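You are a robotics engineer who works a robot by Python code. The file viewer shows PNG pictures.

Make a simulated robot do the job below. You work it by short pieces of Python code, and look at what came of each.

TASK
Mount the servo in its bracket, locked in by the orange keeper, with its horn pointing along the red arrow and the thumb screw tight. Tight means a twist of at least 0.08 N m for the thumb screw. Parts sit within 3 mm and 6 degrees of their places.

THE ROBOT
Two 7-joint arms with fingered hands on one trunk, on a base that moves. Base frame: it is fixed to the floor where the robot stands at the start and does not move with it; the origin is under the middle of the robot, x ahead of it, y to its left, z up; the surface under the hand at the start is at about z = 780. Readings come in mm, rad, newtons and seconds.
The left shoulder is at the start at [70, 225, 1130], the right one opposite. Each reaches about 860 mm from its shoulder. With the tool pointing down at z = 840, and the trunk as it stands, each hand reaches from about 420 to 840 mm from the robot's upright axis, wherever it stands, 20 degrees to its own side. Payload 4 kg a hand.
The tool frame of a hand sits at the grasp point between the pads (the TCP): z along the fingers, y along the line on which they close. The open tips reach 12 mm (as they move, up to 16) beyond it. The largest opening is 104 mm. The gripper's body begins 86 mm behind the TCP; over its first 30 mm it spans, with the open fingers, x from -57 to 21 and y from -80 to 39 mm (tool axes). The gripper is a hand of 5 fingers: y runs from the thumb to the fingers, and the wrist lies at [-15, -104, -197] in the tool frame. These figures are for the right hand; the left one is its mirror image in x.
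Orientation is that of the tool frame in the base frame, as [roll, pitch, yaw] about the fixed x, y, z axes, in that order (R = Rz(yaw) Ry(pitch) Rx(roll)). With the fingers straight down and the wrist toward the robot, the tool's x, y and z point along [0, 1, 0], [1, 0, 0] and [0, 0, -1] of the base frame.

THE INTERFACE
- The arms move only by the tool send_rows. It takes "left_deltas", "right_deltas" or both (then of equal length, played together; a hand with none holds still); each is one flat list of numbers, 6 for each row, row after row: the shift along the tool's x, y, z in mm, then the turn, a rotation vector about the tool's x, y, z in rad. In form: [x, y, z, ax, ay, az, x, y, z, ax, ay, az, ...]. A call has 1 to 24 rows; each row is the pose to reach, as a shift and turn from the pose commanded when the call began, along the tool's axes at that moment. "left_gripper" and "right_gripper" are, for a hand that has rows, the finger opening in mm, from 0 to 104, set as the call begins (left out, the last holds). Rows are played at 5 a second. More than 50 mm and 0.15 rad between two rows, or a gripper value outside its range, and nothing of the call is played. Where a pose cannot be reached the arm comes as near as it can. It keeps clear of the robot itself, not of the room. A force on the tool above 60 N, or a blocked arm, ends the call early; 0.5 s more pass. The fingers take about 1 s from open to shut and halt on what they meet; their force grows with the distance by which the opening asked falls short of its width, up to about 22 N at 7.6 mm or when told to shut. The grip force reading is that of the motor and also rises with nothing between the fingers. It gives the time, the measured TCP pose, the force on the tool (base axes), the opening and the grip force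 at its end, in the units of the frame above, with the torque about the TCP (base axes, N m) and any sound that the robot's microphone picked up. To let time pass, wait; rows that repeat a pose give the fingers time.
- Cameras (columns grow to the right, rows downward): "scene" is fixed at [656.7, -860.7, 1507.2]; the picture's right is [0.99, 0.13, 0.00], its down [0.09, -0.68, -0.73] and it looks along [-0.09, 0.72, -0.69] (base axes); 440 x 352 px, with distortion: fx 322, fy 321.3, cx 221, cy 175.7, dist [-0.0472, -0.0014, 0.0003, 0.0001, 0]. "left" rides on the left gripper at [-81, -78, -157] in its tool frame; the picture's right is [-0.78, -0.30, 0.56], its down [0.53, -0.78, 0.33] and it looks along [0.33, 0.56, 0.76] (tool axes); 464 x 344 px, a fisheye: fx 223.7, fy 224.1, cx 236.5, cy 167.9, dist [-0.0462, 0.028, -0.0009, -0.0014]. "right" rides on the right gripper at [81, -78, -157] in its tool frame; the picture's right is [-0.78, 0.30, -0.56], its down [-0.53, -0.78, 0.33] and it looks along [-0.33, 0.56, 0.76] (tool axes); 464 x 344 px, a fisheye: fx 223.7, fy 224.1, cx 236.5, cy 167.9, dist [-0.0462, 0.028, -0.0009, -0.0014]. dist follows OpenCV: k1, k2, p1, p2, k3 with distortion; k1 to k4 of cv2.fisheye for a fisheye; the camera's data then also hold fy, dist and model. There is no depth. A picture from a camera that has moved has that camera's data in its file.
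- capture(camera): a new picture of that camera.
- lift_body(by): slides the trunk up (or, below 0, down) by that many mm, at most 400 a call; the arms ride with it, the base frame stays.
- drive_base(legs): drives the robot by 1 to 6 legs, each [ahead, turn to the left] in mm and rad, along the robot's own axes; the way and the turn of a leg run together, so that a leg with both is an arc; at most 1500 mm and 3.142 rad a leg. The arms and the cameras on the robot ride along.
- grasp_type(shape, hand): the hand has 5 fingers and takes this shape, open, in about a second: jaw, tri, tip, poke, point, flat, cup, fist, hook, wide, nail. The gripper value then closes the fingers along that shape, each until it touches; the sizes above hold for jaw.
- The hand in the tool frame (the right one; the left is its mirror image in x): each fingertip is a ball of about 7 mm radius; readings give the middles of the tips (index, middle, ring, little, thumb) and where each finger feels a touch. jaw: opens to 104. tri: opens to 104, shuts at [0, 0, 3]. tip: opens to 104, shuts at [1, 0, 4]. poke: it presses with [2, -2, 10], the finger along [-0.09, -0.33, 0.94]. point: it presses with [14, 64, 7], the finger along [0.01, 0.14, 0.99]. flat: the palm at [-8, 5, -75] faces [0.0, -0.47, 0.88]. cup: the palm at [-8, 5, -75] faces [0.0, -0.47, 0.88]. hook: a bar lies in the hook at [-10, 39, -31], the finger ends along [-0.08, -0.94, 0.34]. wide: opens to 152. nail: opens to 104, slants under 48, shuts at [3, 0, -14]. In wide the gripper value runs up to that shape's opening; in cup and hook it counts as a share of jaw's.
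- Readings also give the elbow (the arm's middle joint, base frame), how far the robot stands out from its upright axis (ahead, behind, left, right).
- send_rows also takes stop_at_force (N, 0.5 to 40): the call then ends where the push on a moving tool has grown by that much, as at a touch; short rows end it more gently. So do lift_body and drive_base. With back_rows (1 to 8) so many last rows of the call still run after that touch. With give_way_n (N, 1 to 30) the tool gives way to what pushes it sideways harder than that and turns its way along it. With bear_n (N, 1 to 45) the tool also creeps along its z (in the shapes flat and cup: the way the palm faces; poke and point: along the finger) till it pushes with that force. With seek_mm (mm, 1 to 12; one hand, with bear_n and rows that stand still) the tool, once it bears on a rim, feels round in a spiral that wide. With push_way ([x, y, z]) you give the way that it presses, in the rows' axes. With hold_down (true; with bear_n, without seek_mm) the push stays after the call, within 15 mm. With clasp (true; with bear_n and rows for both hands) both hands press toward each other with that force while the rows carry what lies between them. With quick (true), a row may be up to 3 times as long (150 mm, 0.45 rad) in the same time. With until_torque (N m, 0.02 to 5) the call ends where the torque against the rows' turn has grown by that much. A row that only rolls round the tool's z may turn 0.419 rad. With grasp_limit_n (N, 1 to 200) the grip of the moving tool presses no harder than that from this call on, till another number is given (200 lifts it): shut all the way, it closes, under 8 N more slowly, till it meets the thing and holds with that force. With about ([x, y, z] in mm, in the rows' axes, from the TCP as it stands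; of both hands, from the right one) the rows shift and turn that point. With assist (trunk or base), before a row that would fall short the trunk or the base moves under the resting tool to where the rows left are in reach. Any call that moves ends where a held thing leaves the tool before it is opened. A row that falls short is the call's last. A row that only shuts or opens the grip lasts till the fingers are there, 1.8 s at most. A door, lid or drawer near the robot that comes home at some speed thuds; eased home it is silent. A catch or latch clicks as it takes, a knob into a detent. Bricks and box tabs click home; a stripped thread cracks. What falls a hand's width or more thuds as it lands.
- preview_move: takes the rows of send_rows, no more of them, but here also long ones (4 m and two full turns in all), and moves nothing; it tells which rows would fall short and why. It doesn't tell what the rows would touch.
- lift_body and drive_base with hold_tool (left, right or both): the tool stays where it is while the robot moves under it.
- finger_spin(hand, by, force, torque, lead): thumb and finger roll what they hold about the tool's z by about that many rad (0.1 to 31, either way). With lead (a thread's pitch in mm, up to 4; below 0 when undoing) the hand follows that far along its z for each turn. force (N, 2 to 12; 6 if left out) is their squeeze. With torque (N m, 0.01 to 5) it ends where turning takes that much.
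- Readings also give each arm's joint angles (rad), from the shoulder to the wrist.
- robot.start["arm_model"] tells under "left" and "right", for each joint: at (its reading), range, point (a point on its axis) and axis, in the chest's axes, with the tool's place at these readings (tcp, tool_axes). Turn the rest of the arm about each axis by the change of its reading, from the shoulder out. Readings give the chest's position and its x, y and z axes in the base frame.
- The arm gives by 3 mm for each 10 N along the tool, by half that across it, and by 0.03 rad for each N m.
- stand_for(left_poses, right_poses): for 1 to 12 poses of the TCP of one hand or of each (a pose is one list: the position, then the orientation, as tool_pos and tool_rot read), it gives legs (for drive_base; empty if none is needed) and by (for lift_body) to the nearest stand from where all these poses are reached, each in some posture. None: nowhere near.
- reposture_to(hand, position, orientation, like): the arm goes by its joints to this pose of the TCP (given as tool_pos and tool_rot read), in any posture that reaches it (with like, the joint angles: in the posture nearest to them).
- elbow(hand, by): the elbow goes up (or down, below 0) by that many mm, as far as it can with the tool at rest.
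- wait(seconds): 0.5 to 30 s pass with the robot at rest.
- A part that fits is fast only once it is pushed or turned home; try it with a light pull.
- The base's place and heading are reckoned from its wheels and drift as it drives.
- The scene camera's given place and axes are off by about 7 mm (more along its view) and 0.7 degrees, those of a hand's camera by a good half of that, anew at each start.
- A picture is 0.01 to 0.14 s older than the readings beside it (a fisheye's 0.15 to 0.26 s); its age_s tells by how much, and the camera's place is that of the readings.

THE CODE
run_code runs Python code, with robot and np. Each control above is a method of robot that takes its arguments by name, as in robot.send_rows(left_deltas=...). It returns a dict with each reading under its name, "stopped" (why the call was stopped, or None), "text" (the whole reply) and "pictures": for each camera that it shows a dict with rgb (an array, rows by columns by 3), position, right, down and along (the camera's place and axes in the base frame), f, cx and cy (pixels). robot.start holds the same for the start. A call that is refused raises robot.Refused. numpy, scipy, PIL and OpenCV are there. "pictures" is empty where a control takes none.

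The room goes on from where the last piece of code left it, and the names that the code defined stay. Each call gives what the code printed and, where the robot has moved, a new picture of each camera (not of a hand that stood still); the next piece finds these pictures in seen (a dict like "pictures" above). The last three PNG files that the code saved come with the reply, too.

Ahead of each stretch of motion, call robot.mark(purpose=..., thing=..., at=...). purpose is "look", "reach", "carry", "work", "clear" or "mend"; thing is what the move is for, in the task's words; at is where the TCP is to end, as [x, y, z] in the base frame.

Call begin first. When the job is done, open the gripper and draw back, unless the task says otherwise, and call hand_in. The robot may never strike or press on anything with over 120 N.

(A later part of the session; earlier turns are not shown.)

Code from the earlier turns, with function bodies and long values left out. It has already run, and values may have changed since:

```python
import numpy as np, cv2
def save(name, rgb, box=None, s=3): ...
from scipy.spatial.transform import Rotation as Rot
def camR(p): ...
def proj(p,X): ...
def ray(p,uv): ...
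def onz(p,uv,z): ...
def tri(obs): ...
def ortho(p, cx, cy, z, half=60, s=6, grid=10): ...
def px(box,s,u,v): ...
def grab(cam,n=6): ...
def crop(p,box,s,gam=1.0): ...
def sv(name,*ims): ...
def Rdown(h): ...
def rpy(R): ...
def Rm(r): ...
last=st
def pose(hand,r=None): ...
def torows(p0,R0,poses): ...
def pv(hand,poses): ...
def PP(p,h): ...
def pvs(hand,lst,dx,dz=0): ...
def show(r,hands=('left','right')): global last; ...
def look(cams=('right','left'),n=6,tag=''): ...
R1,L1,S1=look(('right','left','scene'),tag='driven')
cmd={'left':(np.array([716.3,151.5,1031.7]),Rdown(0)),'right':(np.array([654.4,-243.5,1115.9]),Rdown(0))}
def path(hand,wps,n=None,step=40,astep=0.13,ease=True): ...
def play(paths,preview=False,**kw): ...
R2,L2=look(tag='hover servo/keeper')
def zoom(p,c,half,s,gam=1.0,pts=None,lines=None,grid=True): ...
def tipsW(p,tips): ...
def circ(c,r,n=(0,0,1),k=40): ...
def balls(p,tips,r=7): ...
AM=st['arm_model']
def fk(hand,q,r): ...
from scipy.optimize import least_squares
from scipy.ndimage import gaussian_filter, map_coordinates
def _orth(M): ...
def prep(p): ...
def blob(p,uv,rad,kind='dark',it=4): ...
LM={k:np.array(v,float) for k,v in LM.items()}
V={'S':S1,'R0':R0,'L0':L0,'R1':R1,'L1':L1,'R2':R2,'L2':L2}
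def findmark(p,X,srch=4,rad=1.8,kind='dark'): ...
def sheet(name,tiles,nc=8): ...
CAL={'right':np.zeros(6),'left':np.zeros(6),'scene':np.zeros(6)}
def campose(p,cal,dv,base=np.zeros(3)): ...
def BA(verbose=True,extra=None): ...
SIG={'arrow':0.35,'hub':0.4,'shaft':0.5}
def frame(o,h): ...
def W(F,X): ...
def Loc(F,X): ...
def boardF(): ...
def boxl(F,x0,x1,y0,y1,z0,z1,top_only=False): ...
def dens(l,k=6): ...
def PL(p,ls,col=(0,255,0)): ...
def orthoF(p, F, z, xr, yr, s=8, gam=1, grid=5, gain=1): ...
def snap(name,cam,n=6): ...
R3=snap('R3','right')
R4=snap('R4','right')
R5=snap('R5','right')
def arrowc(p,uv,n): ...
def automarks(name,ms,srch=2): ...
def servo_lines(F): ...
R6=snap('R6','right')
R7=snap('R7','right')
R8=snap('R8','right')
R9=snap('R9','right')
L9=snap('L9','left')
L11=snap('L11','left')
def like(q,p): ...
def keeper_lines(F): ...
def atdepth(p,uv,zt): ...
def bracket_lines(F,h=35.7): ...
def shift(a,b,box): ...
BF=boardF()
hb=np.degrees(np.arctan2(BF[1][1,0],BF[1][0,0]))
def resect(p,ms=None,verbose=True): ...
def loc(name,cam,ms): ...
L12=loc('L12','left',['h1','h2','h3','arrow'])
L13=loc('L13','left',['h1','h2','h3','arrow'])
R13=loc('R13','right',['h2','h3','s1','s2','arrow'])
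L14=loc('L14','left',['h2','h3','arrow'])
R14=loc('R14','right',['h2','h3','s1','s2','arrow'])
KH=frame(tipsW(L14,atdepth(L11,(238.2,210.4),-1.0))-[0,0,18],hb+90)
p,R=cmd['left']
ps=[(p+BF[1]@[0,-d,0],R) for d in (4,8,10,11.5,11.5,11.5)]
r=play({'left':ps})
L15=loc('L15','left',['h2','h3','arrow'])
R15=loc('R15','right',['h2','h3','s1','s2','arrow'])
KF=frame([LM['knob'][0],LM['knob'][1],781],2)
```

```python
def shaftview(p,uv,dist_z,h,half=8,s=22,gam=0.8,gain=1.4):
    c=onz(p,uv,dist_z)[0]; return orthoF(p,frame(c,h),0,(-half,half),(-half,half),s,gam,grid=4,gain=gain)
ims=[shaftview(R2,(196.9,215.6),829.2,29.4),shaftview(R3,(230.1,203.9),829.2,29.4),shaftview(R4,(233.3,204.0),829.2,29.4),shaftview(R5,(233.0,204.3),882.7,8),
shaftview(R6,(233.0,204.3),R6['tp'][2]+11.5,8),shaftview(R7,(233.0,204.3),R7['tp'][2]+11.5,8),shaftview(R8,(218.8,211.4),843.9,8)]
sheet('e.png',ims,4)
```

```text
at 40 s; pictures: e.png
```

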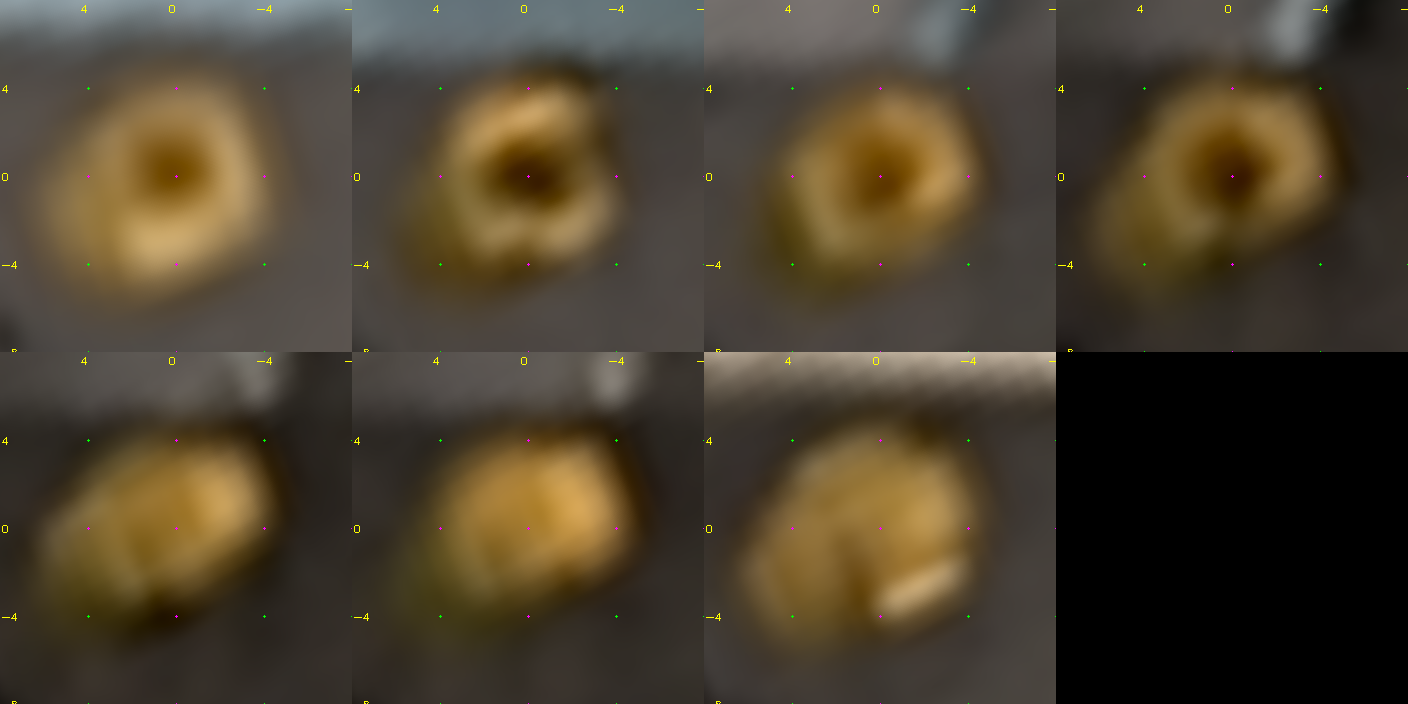

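```python
p,R=cmd['left']
robot.mark(purpose='work',thing='orange keeper',at=[float(x) for x in p+BF[1]@[0,3,0]])
r=play({'left':[(p+BF[1]@[0,d,0.4],R) for d in (2.5,4.5,5)]})
p,R=cmd['left']
robot.mark(purpose='clear',thing='orange keeper',at=[float(x) for x in p+[0,0,35]])
r=play({'left':[(p+BF[1]@[0,-0.5,0.3],R),(p+BF[1]@[0,-1.5,0.8],R),(p+BF[1]@[0,-2,2],R),(p+BF[1]@[0,-2,14],R),(p+BF[1]@[0,-2,35],R)]},left_gripper=36)
L16=loc('L16','left',['h2','h3','arrow']); R16=loc('R16','right',['h2','h3','s1','s2','arrow'])
sv('a.png',orthoF(L16,BF,35.7+18,(-15,35),(-35,15),11,0.8),orthoF(R16,BF,35.7+18,(-15,35),(-35,15),11,0.8),zoom(R16,(130,28),25,14,1.0))
```

```text
t 41.2 stopped: None
left [696.7, -81.2, 842.6] head 8.4 z [ 0.004 -0.016 -1.   ] F [2.7, -5.8, 1.9] T [-0.03, -0.01, 0.01] w 16.1 gf 13.5
   meas-cmd [-0.3 -2.3 -0.5] [-0.0024 -0.0046  0.0001]
t 44.4 stopped: None
left [696.4, -81.3, 878.6] head 8.4 z [ 0.004 -0.016 -1.   ] F [1.3, 0.6, 0.4] T [-0.04, 0.0, -0.04] w 36.3 gf 0.1
   meas-cmd [-0.9 -0.4  0.5] [-0.0024 -0.0046  0.0001]
L16 dv [ 0.5  0.6 -0.3] cost 0.9 tcp in board [  9.1 -12.   88.4]
R16 dv [-1.  -0.4  0.1] cost 2.0 tcp in board [ -93.5 -320.3  110.6]
at 44 s; pictures: scene, left, marks.png, a.png
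```

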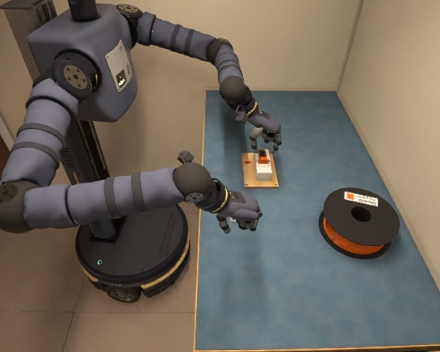

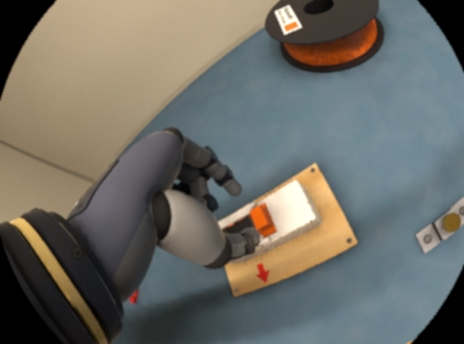

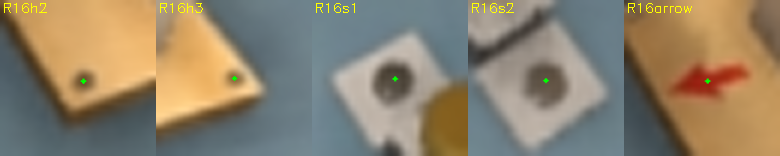

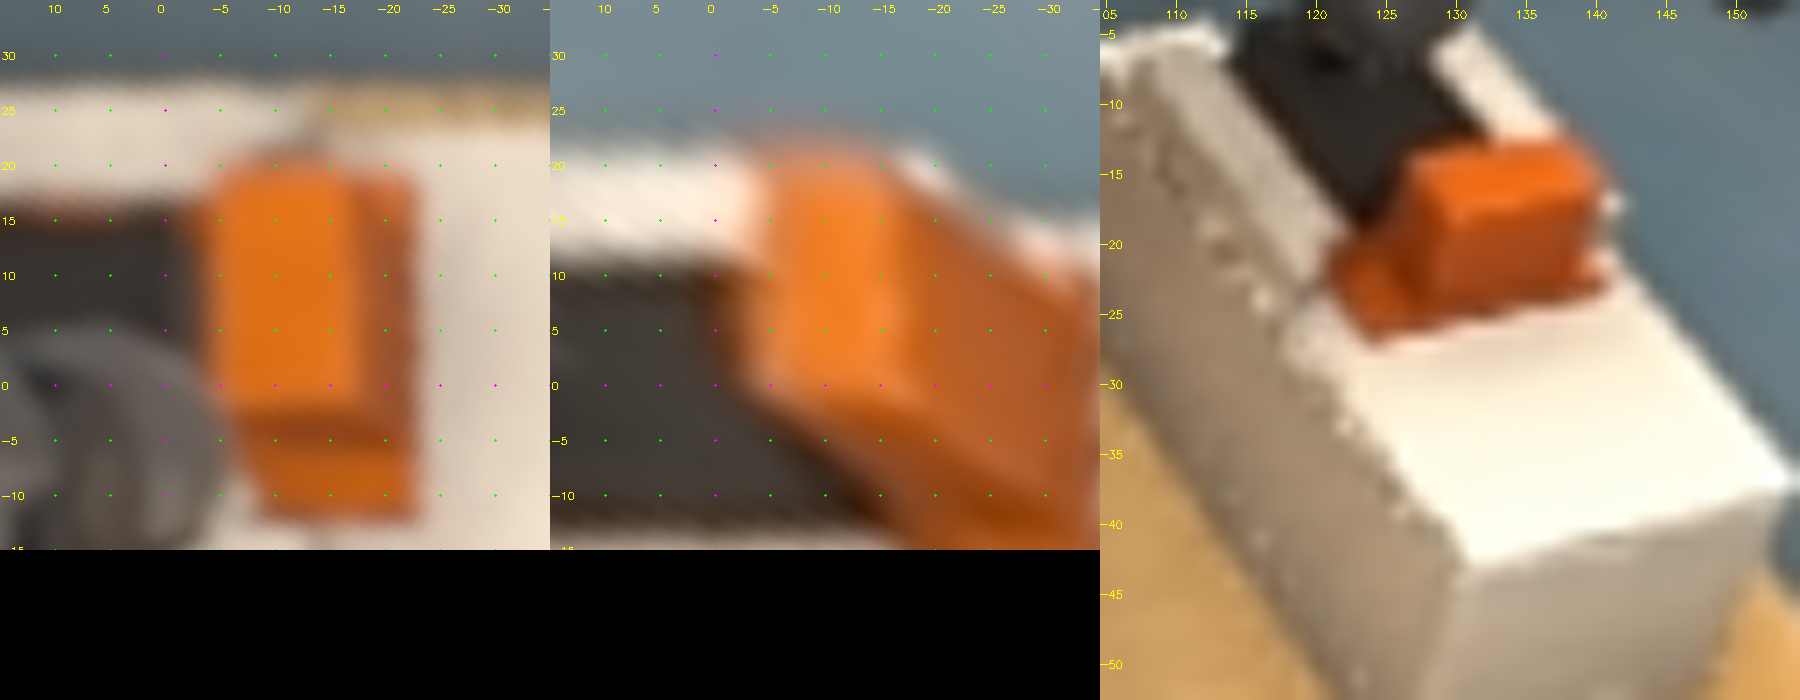

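```python
from scipy.optimize import minimize
SS=6
def polymask(uv,x0,y0,n):
    im=np.zeros((n*SS*2,n*SS*2),np.uint8); cv2.fillPoly(im,[np.round((((uv-[x0,y0])+0.5)*SS*2-0.5)*16).astype(np.int32)],255,cv2.LINE_AA,4); return cv2.resize(im,(n*SS,n*SS),interpolation=cv2.INTER_AREA)/255.
def shaft_res(p,c,h0,n,ang,ap,H,sig,half=8,rh=1.6,ret=False):
    uv0=proj(p,c); x0=int(round(p['_uv'][0]))-half; y0=int(round(p['_uv'][1]))-half; N=2*half
    t=np.radians(h0+ang)+2*np.pi*(np.arange(n)+0.5)/n; top=c+ap/np.cos(np.pi/n)*np.c_[np.cos(t),np.sin(t),0*t]; bot=top-[0,0,H]
    T,B=proj(p,top),proj(p,bot); mt=polymask(T,x0,y0,N); mh=polymask(proj(p,circ(c,rh,k=16)),x0,y0,N)
    cols=[mt-mh,mh]; v=(p['position']-c)[:2]; sides=[]; 
    for i in range(n):
        nm=np.array([np.cos((t[i]+t[i]+2*np.pi/n)/2),np.sin((t[i]+t[i]+2*np.pi/n)/2)])
        if nm@v>0: sides.append((polymask(np.array([T[i],T[(i+1)%n],B[(i+1)%n],B[i]]),x0,y0,N),nm@[-v[1],v[0]]/np.linalg.norm(v)))
    cols+=[sum(m for m,s in sides),sum(m*s for m,s in sides)]
    bg=np.clip(1-mt-cols[2],0,1); g=(np.arange(N*SS)+0.5)/SS/half-1; cols+=[bg,bg*g[None,:],bg*g[:,None]]
    A=np.stack([gaussian_filter(m,sig*SS).reshape(N,SS,N,SS).mean((1,3)).ravel() for m in cols],1)
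    I=p['rgbf'][y0:y0+N,x0:x0+N]; Y=(I@[0.3,0.59,0.11]).ravel()
    yy,xx=np.mgrid[y0:y0+N,x0:x0+N]; Pw=onz(p,np.c_[xx.ravel(),yy.ravel()],p['_c'][2]); l=Loc(frame(p['_c'],h0),Pw)
    w=((l[:,0]<4.9)&(np.hypot(l[:,0]+1.2,l[:,1]-1.2)<7.5)).astype(float)
    co=np.linalg.solve((A*w[:,None]).T@A+1e-3*np.eye(A.shape[1]),(A*w[:,None]).T@Y); e=(A@co-Y)*w
    if ret: return (A@co*w).reshape(N,N),(Y*w).reshape(N,N)
    return e/Y[w>0].std()
SVW=[(R2,(196.9,215.6),829.2,29.4),(R3,(230.1,203.9),829.2,29.4),(R4,(233.3,204.0),829.2,29.4),(R5,(233.0,204.3),882.7,8),(R6,(233.0,204.3),R6['tp'][2]+11.5,8),(R7,(233.0,204.3),R7['tp'][2]+11.5,8),(R8,(218.8,211.4),843.9,8)]
for p,uv,z,h in SVW: p['_uv']=uv; p['_c']=onz(p,uv,z)[0]
import time; t0=time.time()
for n,angs in ((4,range(0,90,15)),(6,range(0,60,15)),(16,[0])):
    for a in angs:
        out=[];aps=[]
        for p,uv,z,h in SVW[1:]:
            s=least_squares(lambda x:shaft_res(p,p['_c']+[x[0],x[1],0],h,n,a,x[2],x[3],0.45),[0.01,0.01,3.6,6],diff_step=None,max_nfev=8,jac=lambda x:np.stack([(shaft_res(p,p['_c']+[(x+d)[0],(x+d)[1],0],h,n,a,(x+d)[2],(x+d)[3],0.45)-shaft_res(p,p['_c']+[(x-d)[0],(x-d)[1],0],h,n,a,(x-d)[2],(x-d)[3],0.45))/0.3 for d in 0.15*np.eye(4)],1))
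            out.append(2*s.cost); aps.append(s.x[2:])
        print(n,a,np.round(out,1),round(sum(out),1),np.mean(aps,0).round(2),round(time.time()-t0))
```

```text
4 0 [56.7 48.4 51.9 26.9 13.1 30.6] 227.6 [3.17 5.97] 2
4 15 [54.9 46.6 50.9 25.7 12.2 40.2] 230.5 [3.18 5.86] 4
4 30 [67.1 39.  53.3 29.5 18.5 43.9] 251.3 [3.18 4.7 ] 7
4 45 [78.9 43.5 54.4 33.8 27.  43.5] 281.1 [3.36 5.  ] 8
4 60 [73.6 50.  57.5 34.7 24.8 32.5] 273.3 [3.22 5.57] 10
4 75 [66.  51.3 54.7 30.  18.7 27.2] 247.8 [3.19 5.68] 11
6 0 [52.7 33.2 40.  23.3 13.1 28.4] 190.8 [3.52 4.96] 13
6 15 [56.3 37.6 44.8 23.3 12.  28.9] 202.9 [3.48 5.06] 14
6 30 [59.3 39.3 44.9 24.  14.2 28.4] 210.0 [3.52 5.4 ] 15
6 45 [56.4 36.3 41.4 25.6 17.2 27.7] 204.7 [3.57 5.64] 17
16 0 [54.  34.5 40.6 22.  13.7 26.6] 191.4 [3.69 4.59] 18
at 44 s; pictures: none, as the robot has not moved
```

```python
tl=[];tl2=[];tl3=[]
for p,uv,z,h in SVW:
    x0=int(round(uv[0]))-9;y0=int(round(uv[1]))-8; a=p['rgbf'][y0:y0+17,x0:x0+17]
    Y=a@[0.3,0.59,0.11]; C=a[...,0]-a[...,2]
    f=lambda g,it:np.repeat(cv2.resize(np.clip((g-g.min())/(g.max()-g.min()),0,1)*255,None,fx=16,fy=16,interpolation=it).clip(0,255)[...,None],3,2).astype(np.uint8)
    tl.append(f(Y,cv2.INTER_NEAREST)); tl2.append(f(Y,cv2.INTER_LANCZOS4)); tl3.append(f(C,cv2.INTER_LANCZOS4))
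sheet('e.png',tl+tl2+tl3,7)
```

```text
at 44 s; pictures: e.png
```

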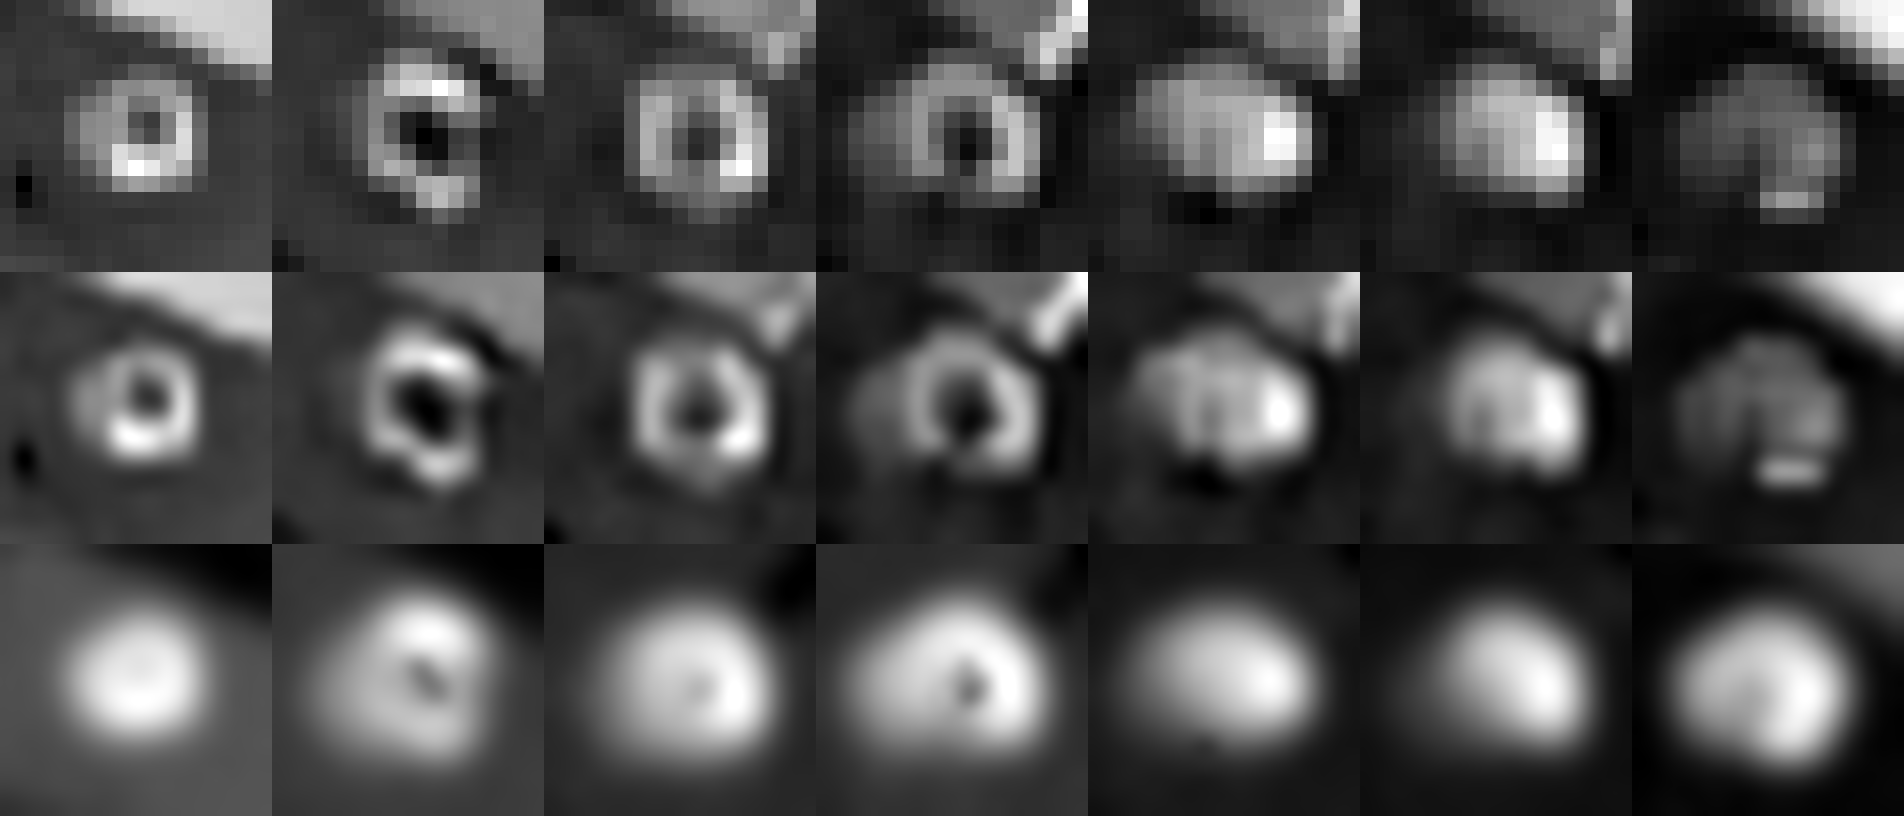

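```python
c=(LM['s1']+LM['s2'])/2; print(c)
TF=frame([c[0],c[1],781],8)
def cyl(F,r,z0,z1): return [W(F,circ([0,0,z0],r)),W(F,circ([0,0,z1],r))]
ims=[]
for p in (R3,R2,R9,R8,R5,L12,L11,S1):
    uv=proj(p,W(TF,[0,0,18])); sc=p['f']/np.linalg.norm(c-p['position']); ims.append(cv2.resize(zoom(p,uv,int(24*sc)+1,16,0.8,lines=PL(p,cyl(TF,7.5,20,29)),grid=True),(480,480),interpolation=cv2.INTER_AREA))
sheet('e.png',ims,4)
```

```text
[ 621.36407066 -259.75393966  784.87027085]
at 44 s; pictures: e.png
```

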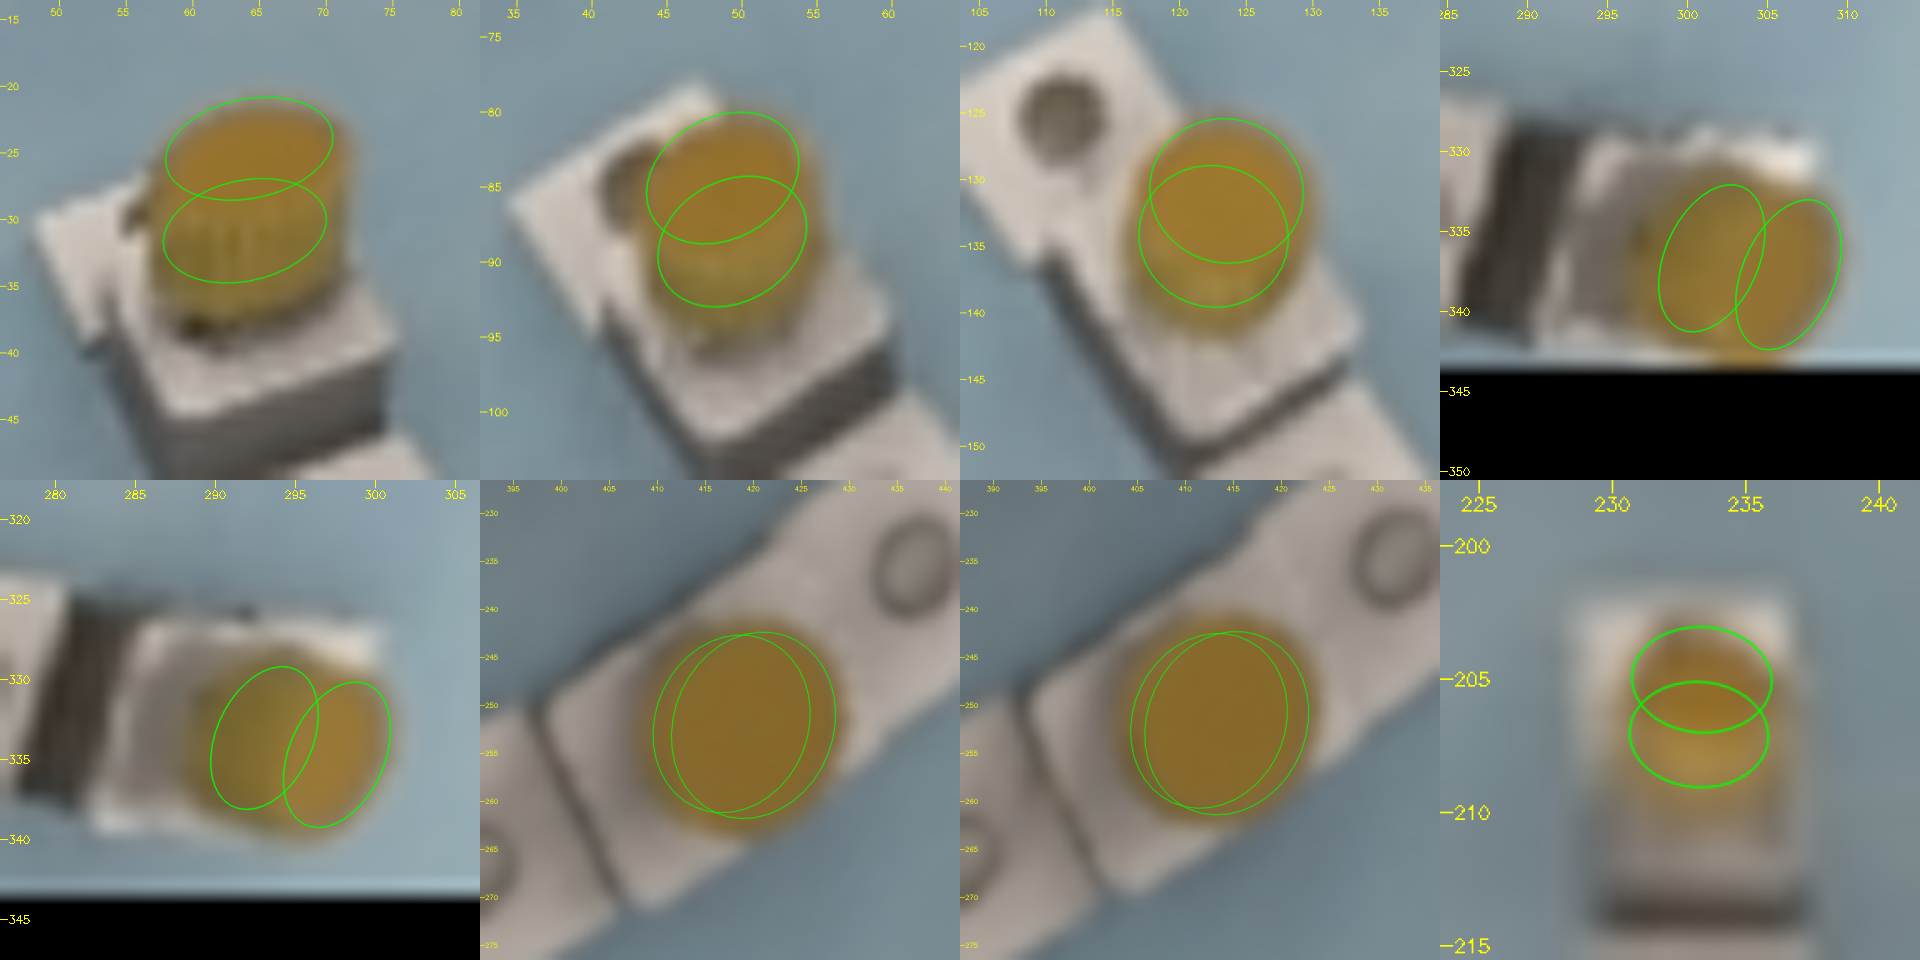

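```python
def virt(cam,p,R):
    q={k:V['R9' if cam=='right' else 'L9'][k] for k in ('f','fy','cx','cy','dist','model')}; q.update(cam=cam,tag='',tp0=np.array(p,float),tR0=R); return campose(q,CAL[cam],np.zeros(6))
for h in (0,15,30): print(h,proj(virt('right',(621.4,-259.8,850),Rdown(h)),np.array([LM['shaftS'],LM['h1'],LM['h2'],LM['h3']])).round().tolist())
cmd['left']=(L16['tp'].copy(),cmd['left'][1]); cmd['right']=(R16['tp'].copy(),cmd['right'][1])
p=cmd['left'][0]; hubp=LM['hub']
pl=path('left',[(p+[-5,40,10],15),((hubp[0]+8,hubp[1]-50,870),52),((hubp[0],hubp[1],825),59)],n=14)
pr=path('right',[((621.4,-259.8,850),15)],n=8); pr=[cmd['right']]*5+pr+[pr[-1]]
print(play({'left':pl,'right':pr},preview=True))
robot.mark(purpose='reach',thing='horn',at=[float(hubp[0]),float(hubp[1]),825])
robot.grasp_type(shape='tri',hand='left'); robot.grasp_type(shape='tip',hand='right')
r=play({'left':pl,'right':pr},left_gripper=36,right_gripper=36); print(r['text'])
L17=snap('L17','left'); R17=loc('R17','right',['h1','h2','h3','h4','s1','arrow'])
sv('a.png',zoom(L17,(255,215),50,10,0.8,lines=[(b_,(255,0,0)) for b_ in balls(L17,L17['tips'][[0,1,4]])]),zoom(R17,proj(R17,LM['shaftS']),40,12,0.8))
```

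```text
0 [[84.0, 35.0], [27.0, 88.0], [132.0, 144.0], [164.0, 86.0]]
15 [[133.0, 25.0], [71.0, 58.0], [153.0, 132.0], [195.0, 90.0]]
30 [[178.0, 27.0], [116.0, 45.0], [175.0, 126.0], [223.0, 100.0]]
every row is in reach
left fingertips at the last pose, as now bent (base frame): [[639.0, 281.0, 820.0], [615.0, 262.0, 871.0], [600.0, 267.0, 879.0], [590.0, 272.0, 886.0], [612.0, 238.0, 821.0]]
right fingertips at the last pose, as now bent (base frame): [[643.0, -245.0, 846.0], [646.0, -261.0, 846.0], [622.0, -285.0, 905.0], [623.0, -296.0, 912.0], [599.0, -266.0, 846.0]]
t 49.4 stopped: stopped in row 12 (left hand): the arm was blocked (forearm on something outside); the commanded pose is now the measured one
left [635.7, 198.0, 870.8] head 50.2 z [ 0.001 -0.003 -1.   ] F [-0.2, 0.7, -0.2] T [-0.02, 0.0, -0.02] w 37.4 gf 0.1
right [626.8, -295.1, 860.7] head 18.6 z [ 0.004  0.003 -1.   ] F [0.0, 0.6, 0.5] T [-0.03, 0.02, -0.05] w 35.2 gf 0.0
   meas-cmd [0. 0. 0.] [0. 0. 0.]
   meas-cmd [0. 0. 0.] [0. 0. 0.]
time_s: 49.4
left_tool_pos: [635.7, 198.0, 870.8]
left_tool_rot: [-3.14, 0.003, 2.447]
left_contact_force: [-0.2, 0.7, -0.2]
left_torque: [-0.02, 0.0, -0.02]
left_gripper_width: 37.4
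left_gripper_force: 0.1
left_shape: tri
left_fingertips: [[-8.8, 24.7, 4.0], [10.1, 25.4, 4.0], [24.9, -6.6, -54.5], [36.1, -7.8, -62.4], [-0.5, -25.7, 3.3]]
left_joint angles: [1.464, 0.705, -1.653, 2.007, 0.901, -1.838, 2.145]
left_elbow: [459.5, 423.6, 1098.2]
right_tool_pos: [626.8, -295.1, 860.7]
right_tool_rot: [3.137, -0.002, 1.895]
right_contact_force: [0.0, 0.6, 0.5]
right_torque: [-0.03, 0.02, -0.05]
right_gripper_width: 35.2
right_gripper_force: 0.0
right_shape: tip
right_fingertips: [[0.6, 24.8, 4.6], [-8.5, -4.1, -47.2], [-24.6, -7.3, -55.7], [-35.8, -8.0, -61.3], [-0.6, -25.9, 2.6]]
right_joint angles: [0.607, 1.19, -0.679, 2.061, 1.028, -1.084, 0.429]
right_elbow: [281.7, -530.0, 1028.3]
left joints allow a turn about the tool's z of: [4.712, -1.047]
right joints allow a turn about the tool's z of: [2.443, -3.316]
the left forearm leant on something, up to 18 N
trunk travel left (down, up): [-625.0, 315.0]
robot x, y, heading: [128.2, 2.2, 0.001]
stands out: [556.0, 270.0, 488.0, 605.0]
chest position: [125.6, -1.7, 1130.3]
chest axes: [[1.0, -0.0007, 0.0003], [0.0007, 1.0, 0.0007], [-0.0003, -0.0007, 1.0]]
stops so far: 1
stopped in row 12 (left hand): the arm was blocked (forearm on something outside); the commanded pose is now the measured one
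R17 dv [ 0.   3.9 -2.3] cost 62.6 tcp in board [ -89.8 -210.1   68.7]
at 49 s; pictures: scene, right, left, marks.png, a.png
```

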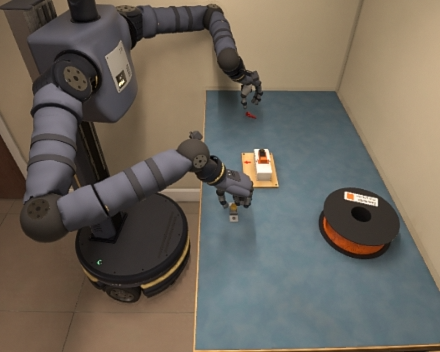

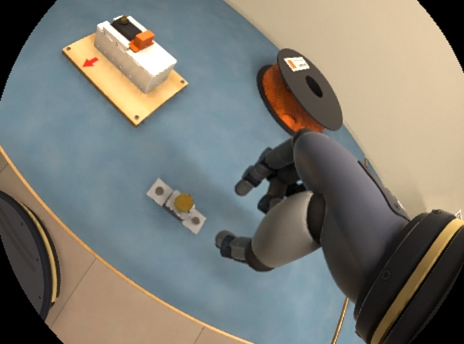

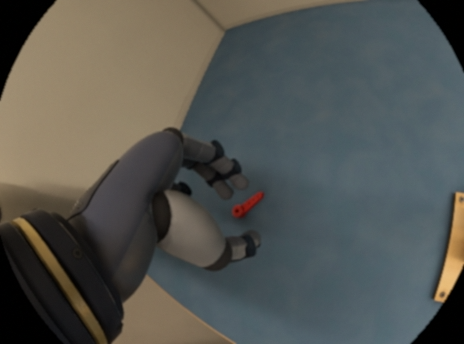

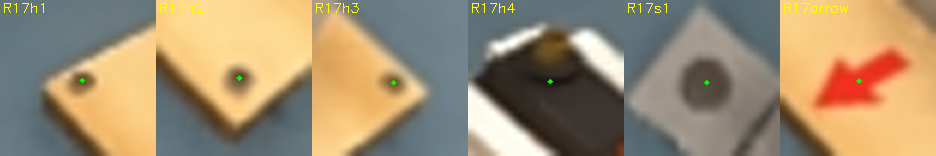

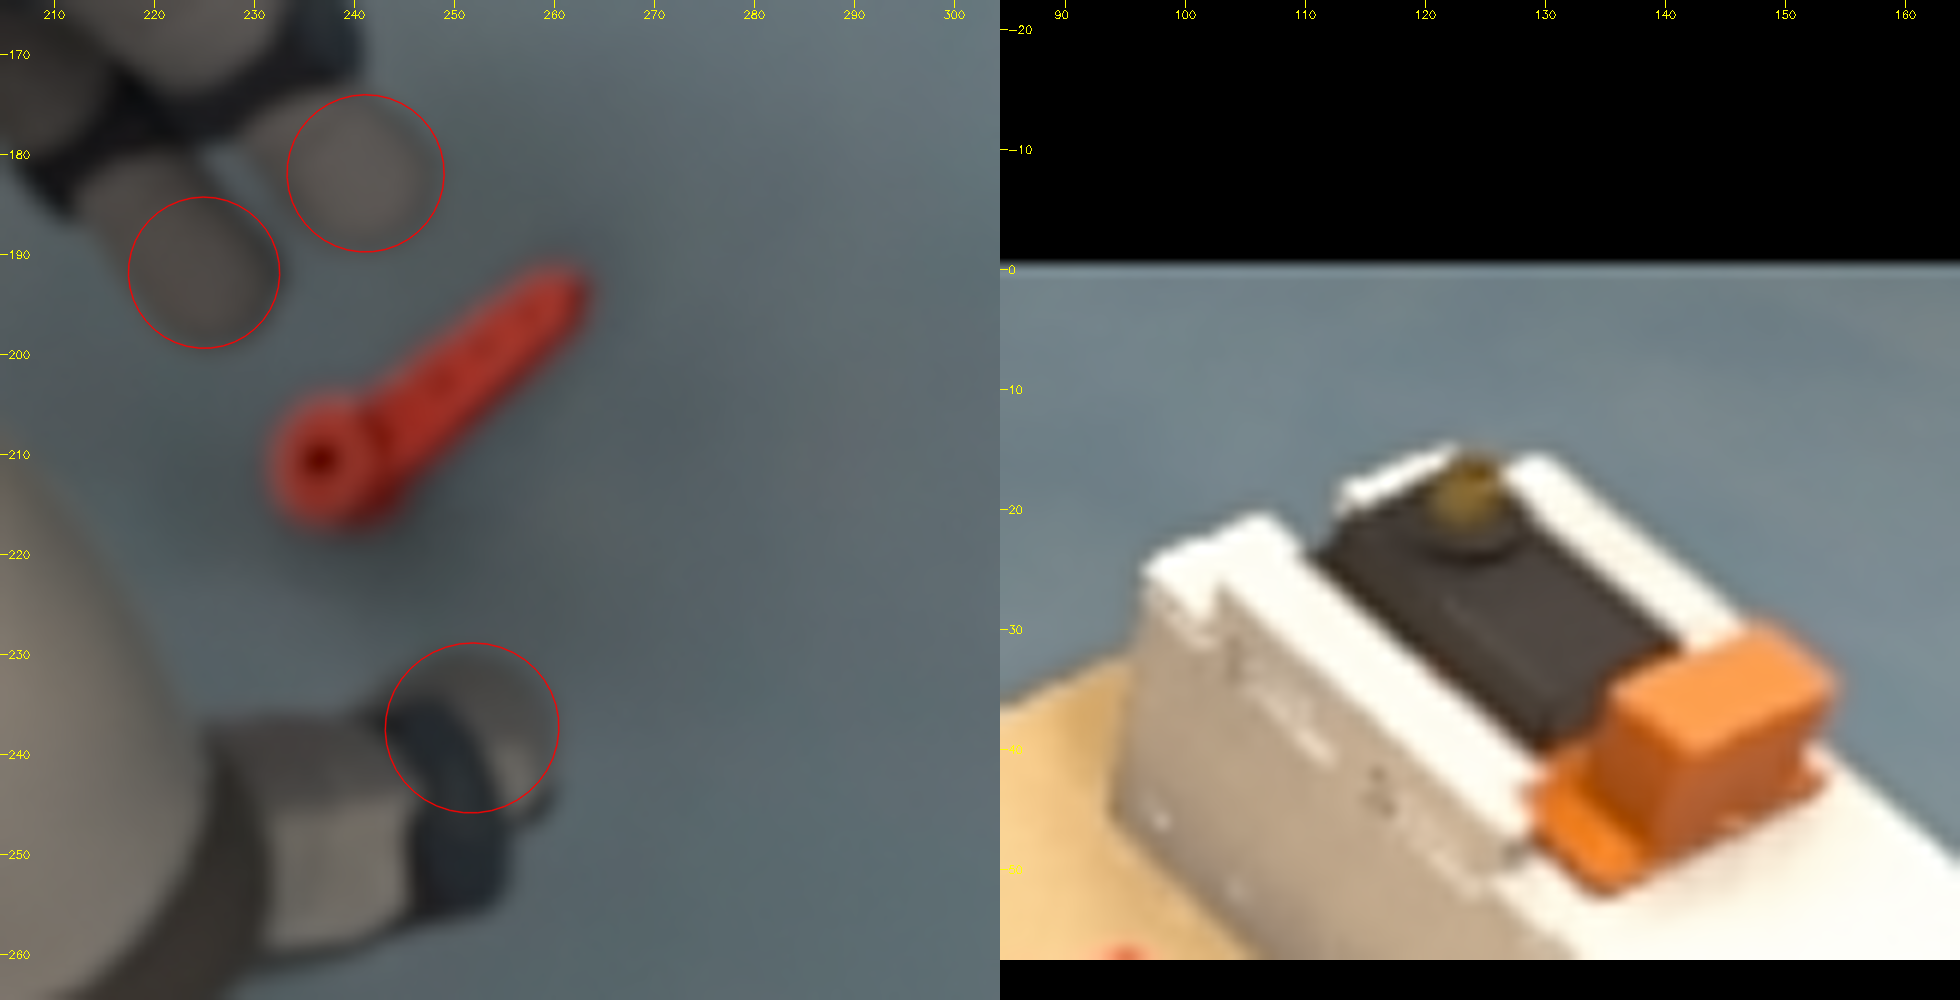

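```python
R17['obs'].pop('h4'); R17['obs']['s2']=blob(R17,proj(R17,LM['s2']),5,it=8); resect(R17)
print('table far edge',onz(S1,[(207,90.6),(270,90.6),(334,90.8)],781).round())
print('L17 corner',onz(L17,[(225,31),(190,105)],781).round())
def chain(hand,q,r=None):
    r=r or last; m=AM[hand]; T=np.eye(4); pts=[]
    C=np.array(r['chest axes']).T; o=np.array(r['chest position'])
    for a,q0,pt,ax in zip(q,m['at'],m['point'],m['axis']):
        pts.append(o+C@(T[:3,:3]@np.array(pt)+T[:3,3]))
        R=Rot.from_rotvec(np.array(ax)/np.linalg.norm(ax)*(a-q0)).as_matrix(); M=np.eye(4); M[:3,:3]=R; M[:3,3]=np.array(pt)-R@np.array(pt); T=T@M
    return o+C@(T[:3,:3]@np.array(m['tcp'])+T[:3,3]),C@T[:3,:3]@np.array(m['tool_axes']).T,pts
def ik(hand,p,R,q0,ez=None):
    lo,hi=np.array(AM[hand]['range']).T
    def f(q):
        P,RR,pts=chain(hand,q); o=[P-p,300*Rot.from_matrix(RR@R.T).as_rotvec(),0.5*(q-q0)]
        if ez is not None: o.append([0.3*(pts[3][2]-ez)])
        return np.concatenate(o)
    s=least_squares(f,np.clip(q0,lo+1e-3,hi-1e-3),bounds=(lo,hi)); P,RR,pts=chain(hand,s.x)
    return s.x,np.linalg.norm(P-p),pts[3]
qn=np.array(last['left_joint angles']); print(chain('left',qn)[0],chain('left',qn)[2][3])
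for nm,(p,R) in {'now':cmd['left'],'grasp59':(np.array([626.7,259,791.5]),Rdown(59)),'grasp35':(np.array([626.7,259,791.5]),Rdown(35))}.items():
    q=qn.copy(); print(nm)
    for ez in (1100,1050,1000,950,900,860,830):
        q,e,el=ik('left',p,R,q,ez); print('  ',ez,q.round(2),round(e,1),el.round())
```

```text
R17 dv [-0.3  4.  -2.7] cost 19.7 tcp in board [ -90.1 -209.9   68.3]
table far edge [[ 432.  429.  781.]
 [ 715.  471.  781.]
 [1007.  515.  781.]]
L17 corner [[1003.  516.  781.]
 [ 772.  482.  781.]]
[634.20584149 199.33733624 869.09137371] [ 458.26117298  421.87994064 1101.01915306]
now
   1100 [ 1.46  0.7  -1.64  2.    0.9  -1.84  2.14] 0.0 [ 459.  421. 1100.]
   1050 [ 1.25  0.69 -1.39  2.    0.76 -1.97  2.02] 0.0 [ 450.  419. 1050.]
   1000 [ 1.14  0.68 -1.27  2.    0.67 -2.01  1.94] 3.2 [ 442.  417. 1024.]
   950 [ 1.07  0.68 -1.19  2.    0.62 -2.01  1.88] 8.3 [ 434.  416. 1008.]
   900 [ 0.98  0.67 -1.1   2.    0.54 -2.01  1.82] 13.9 [425. 414. 989.]
   860 [ 0.9   0.65 -1.    2.01  0.47 -2.01  1.74] 19.1 [415. 410. 969.]
   830 [ 0.81  0.62 -0.9   2.01  0.38 -2.01  1.66] 24.0 [404. 403. 948.]
grasp59
   1100 [ 1.47  0.78 -1.91  1.95  0.86 -1.65  2.32] 0.0 [ 442.  442. 1100.]
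   1050 [ 1.23  0.81 -1.61  1.95  0.72 -1.78  2.19] 0.0 [ 423.  449. 1050.]
   1000 [ 0.99  0.79 -1.31  1.95  0.57 -1.89  2.04] 0.0 [ 403.  445. 1000.]
   950 [ 0.76  0.72 -1.01  1.95  0.39 -1.98  1.86] 0.0 [382. 428. 950.]
   900 [ 0.59  0.63 -0.79  1.94  0.21 -2.01  1.68] 3.0 [360. 405. 909.]
   860 [ 0.36  0.33 -0.41  1.94 -0.22 -2.01  1.26] 2.9 [325. 323. 843.]
   830 [ 0.33  0.22 -0.32  1.94 -0.35 -1.99  1.12] 0.0 [317. 288. 830.]
grasp35
   1100 [ 1.46  0.92 -1.92  2.05  0.66 -1.43  1.97] 0.0 [ 409.  474. 1100.]
   1050 [ 1.17  0.95 -1.57  2.05  0.58 -1.54  1.82] 0.0 [ 388.  480. 1050.]
   1000 [ 0.89  0.92 -1.23  2.05  0.48 -1.63  1.66] 0.0 [ 367.  474. 1000.]
   950 [ 0.64  0.83 -0.91  2.05  0.35 -1.71  1.48] 0.0 [345. 456. 950.]
   900 [ 0.44  0.69 -0.64  2.05  0.2  -1.77  1.28] 0.0 [323. 423. 900.]
   860 [ 0.32  0.52 -0.44  2.05  0.05 -1.79  1.06] 0.0 [305. 379. 860.]
   830 [ 0.24  0.32 -0.27  2.05 -0.12 -1.78  0.84] 0.0 [290. 323. 830.]
at 49 s; pictures: none, as the robot has not moved
```

```python
fake=dict(last); fake['chest position']=list(np.array(last['chest position'])+[0,0,270])
def family(hand,p,R,r,q0,ezs):
    global last
    keep=last; last=r; q=np.array(q0,float)
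    for ez in ezs:
        q,e,el=ik(hand,p,R,q,ez); print('  ',ez,q.round(2),round(e,1),el.round(),'wall margin',round(423+0.149*(el[0]-460)-el[1]))
    last=keep
for nm,(p,R) in {'now':cmd['left'],'hover':(np.array([626.7,259,825]),Rdown(59)),'grasp59':(np.array([626.7,259,791.5]),Rdown(59)),'place':(np.array([691,-38,850]),Rdown(-82))}.items():
    print(nm); family('left',p,R,fake,qn if nm!='place' else [0.8,0,-0.5,0.8,0.8,-1.3,-0.8],(1250,1200,1150))
robot.mark(purpose='mend',thing='horn',at=[float(x) for x in cmd['left'][0]])
r=robot.lift_body(by=270,hold_tool='both'); show(r); print(r['text'])
```

```text
now
   1250 [ 1.07  0.48 -1.94  1.48  0.55 -1.37  2.33] 0.0 [ 457.  359. 1250.] wall margin 64
   1200 [ 0.83  0.52 -1.57  1.48  0.34 -1.47  2.12] 0.0 [ 414.  370. 1200.] wall margin 46
   1150 [ 0.57  0.47 -1.17  1.48  0.09 -1.52  1.88] 0.0 [ 364.  358. 1150.] wall margin 51
hover
   1250 [ 1.08  0.48 -2.11  1.34  0.64 -1.23  2.49] 0.0 [ 456.  361. 1250.] wall margin 61
   1200 [ 0.81  0.56 -1.65  1.34  0.39 -1.35  2.25] 0.0 [ 406.  380. 1200.] wall margin 35
   1150 [ 0.54  0.52 -1.18  1.34  0.12 -1.42  2.  ] 0.0 [ 353.  371. 1150.] wall margin 37
grasp59
   1250 [ 1.12  0.34 -2.35  1.19  0.76 -1.07  2.6 ] 0.0 [ 473.  321. 1250.] wall margin 104
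   1200 [ 0.86  0.48 -1.82  1.19  0.46 -1.24  2.34] 0.0 [ 421.  358. 1200.] wall margin 59
   1150 [ 0.58  0.47 -1.3   1.19  0.15 -1.32  2.07] 0.0 [ 365.  357. 1150.] wall margin 52
place
   1250 [ 1.12 -0.06 -2.28  0.53  2.86 -0.58 -1.54] 0.4 [ 486.  190. 1247.] wall margin 237
   1200 [ 0.91  0.   -1.4   0.53  1.78 -0.76 -1.29] 0.0 [ 458.  204. 1200.] wall margin 219
   1150 [ 0.68 -0.19 -0.24  0.56  0.68 -1.05 -1.4 ] 1.7 [ 413.  155. 1161.] wall margin 261
t 54.0 stopped: None
left [635.0, 200.4, 867.5] head 50.2 z [ 0.001 -0.003 -1.   ] F [-0.6, 0.0, 0.5] T [0.0, -0.03, 0.03] w 37.4 gf 0.1
right [628.2, -295.3, 859.4] head 18.6 z [ 0.002  0.003 -1.   ] F [-0.1, 0.4, 0.0] T [0.0, -0.02, 0.04] w 35.2 gf 0.0
time_s: 54.0
left_tool_pos: [635.0, 200.4, 867.5]
left_tool_rot: [-3.14, 0.003, 2.447]
left_contact_force: [-0.6, 0.0, 0.5]
left_torque: [0.0, -0.03, 0.03]
left_gripper_width: 37.4
left_gripper_force: 0.1
left_shape: tri
left_fingertips: [[-8.8, 24.7, 4.0], [10.1, 25.4, 4.0], [24.9, -6.6, -54.5], [36.1, -7.8, -62.4], [-0.5, -25.7, 3.3]]
left_joint angles: [1.031, 0.494, -1.887, 1.478, 0.511, -1.389, 2.302]
left_elbow: [449.4, 362.9, 1241.8]
right_tool_pos: [628.2, -295.3, 859.4]
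right_tool_rot: [3.139, -0.002, 1.895]
right_contact_force: [-0.1, 0.4, 0.0]
right_torque: [0.0, -0.02, 0.04]
right_gripper_width: 35.2
right_gripper_force: 0.0
right_shape: tip
right_fingertips: [[0.6, 24.8, 4.6], [-8.5, -4.1, -47.2], [-24.6, -7.3, -55.7], [-35.8, -8.0, -61.3], [-0.6, -25.9, 2.6]]
right_joint angles: [0.325, 0.86, -0.874, 1.506, 0.66, -0.543, 0.33]
right_elbow: [279.0, -466.2, 1190.8]
the left forearm leant on something, up to 8 N
trunk travel left (down, up): [-895.0, 45.0]
robot x, y, heading: [128.3, 2.2, 0.001]
stands out: [556.0, 270.0, 441.0, 544.0]
chest position: [127.0, -1.4, 1399.4]
chest axes: [[1.0, -0.0008, -0.0001], [0.0008, 1.0, 0.0001], [0.0001, -0.0001, 1.0]]
stops so far: 1
at 54 s; pictures: scene
```

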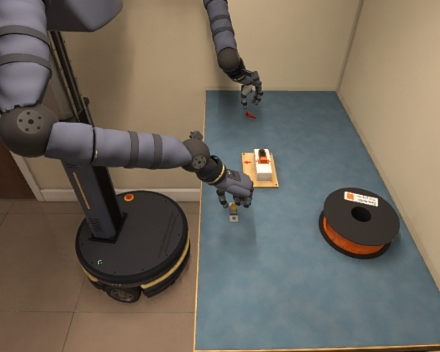

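```python
L18=snap('L18','left'); R18=loc('R18','right',['h1','h2','h3','s1','s2','arrow'])
t=automarks('L17',['h1','h4'])+automarks('L18',['h1','h4']); sheet('marks.png',t,4)
for p in (L17,L18):
    p['obs']['hub']=blob(p,proj(p,LM['hub']),2.6,'darkred',it=8); print(p['obs']['hub'],proj(p,LM['hub']))
L17['tipobs']=[(0,(240.6,182.3)),(1,(225.4,191.6))]
for p in (R17,R18): p['obs']['shaftS']=blob(p,proj(p,LM['shaftS'])+[0,1],3.5,'yellow')+[0.3,-1.1]
SIG['hub']=0.25
V.pop('R17')
BA(False); BF=boardF()
HF=frame([LM['hub'][0],LM['hub'][1],781],-31); hz=LM['hub'][2]-781
sheet('e.png',[orthoF(p,HF,z,(-14,48),(-16,16),12,0.8) for z in (4.5,hz) for p in (L2,L17,L18,L9)],4)
```

```text
R18 dv [-0.2  0.   0.6] cost 4.4 tcp in board [ -90.  -213.7   70.1]
[236.51476958 210.55529224] [236.80483675 209.51422065]
[236.80862393 211.36317776] [236.6377407  209.51213469]
cost 65.3 base [ 0.79  -0.64  -0.001]
right [1.  2.9 3.2] [-0.0004 -0.0059 -0.002 ] sd [0.5 0.5 0.6]
left [1.1 3.8 4.2] [ 0.0013  0.0092 -0.0007] sd [0.5 0.5 0.6]
scene [ 3. -5. -0.] [-0.0092 -0.0091  0.0008] sd [3.8 2.7 4.3]
h1 [630.2  -3.6 790. ] [0.3 0.3 0.6]
h2 [ 651.5 -151.9  790.1] [0.4 0.3 0.6]
h3 [ 743.6 -138.6  790. ] [0.4 0.3 0.6]
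h4 [722.4   9.6 790. ] [0.4 0.3 0.6]
s1 [ 618.  -234.7  784.8] [0.4 0.4 0.7]
s2 [ 625.3 -285.7  784.7] [0.4 0.4 0.7]
arrow [645.6 -44.8 789.2] [0.4 0.3 0.6]
hub [626.  258.4 789. ] [0.5 0.7 1.2]
shaft [ 681.2 -512.6  828.9] [1.1 0.6 1.8]
c1 [ 705.1 -534.   819.7] [2.5 1.2 3.6]
c2 [ 680.8 -493.1  809.9] [2.3 0.7 4.3]
c3 [ 670.3 -509.6  774.9] [3.  1.1 7.3]
c4 [ 685.7 -499.6  819.2] [2.2 0.7 3.8]
shaftH [690.6 -39.6 882.3] [0.5 0.6 0.9]
shaftS [691.  -38.7 843.8] [0.5 0.5 0.7]
knob [799.9 162.1 798.2] [0.6 0.4 0.9]
at 54 s; pictures: marks.png, e.png
```

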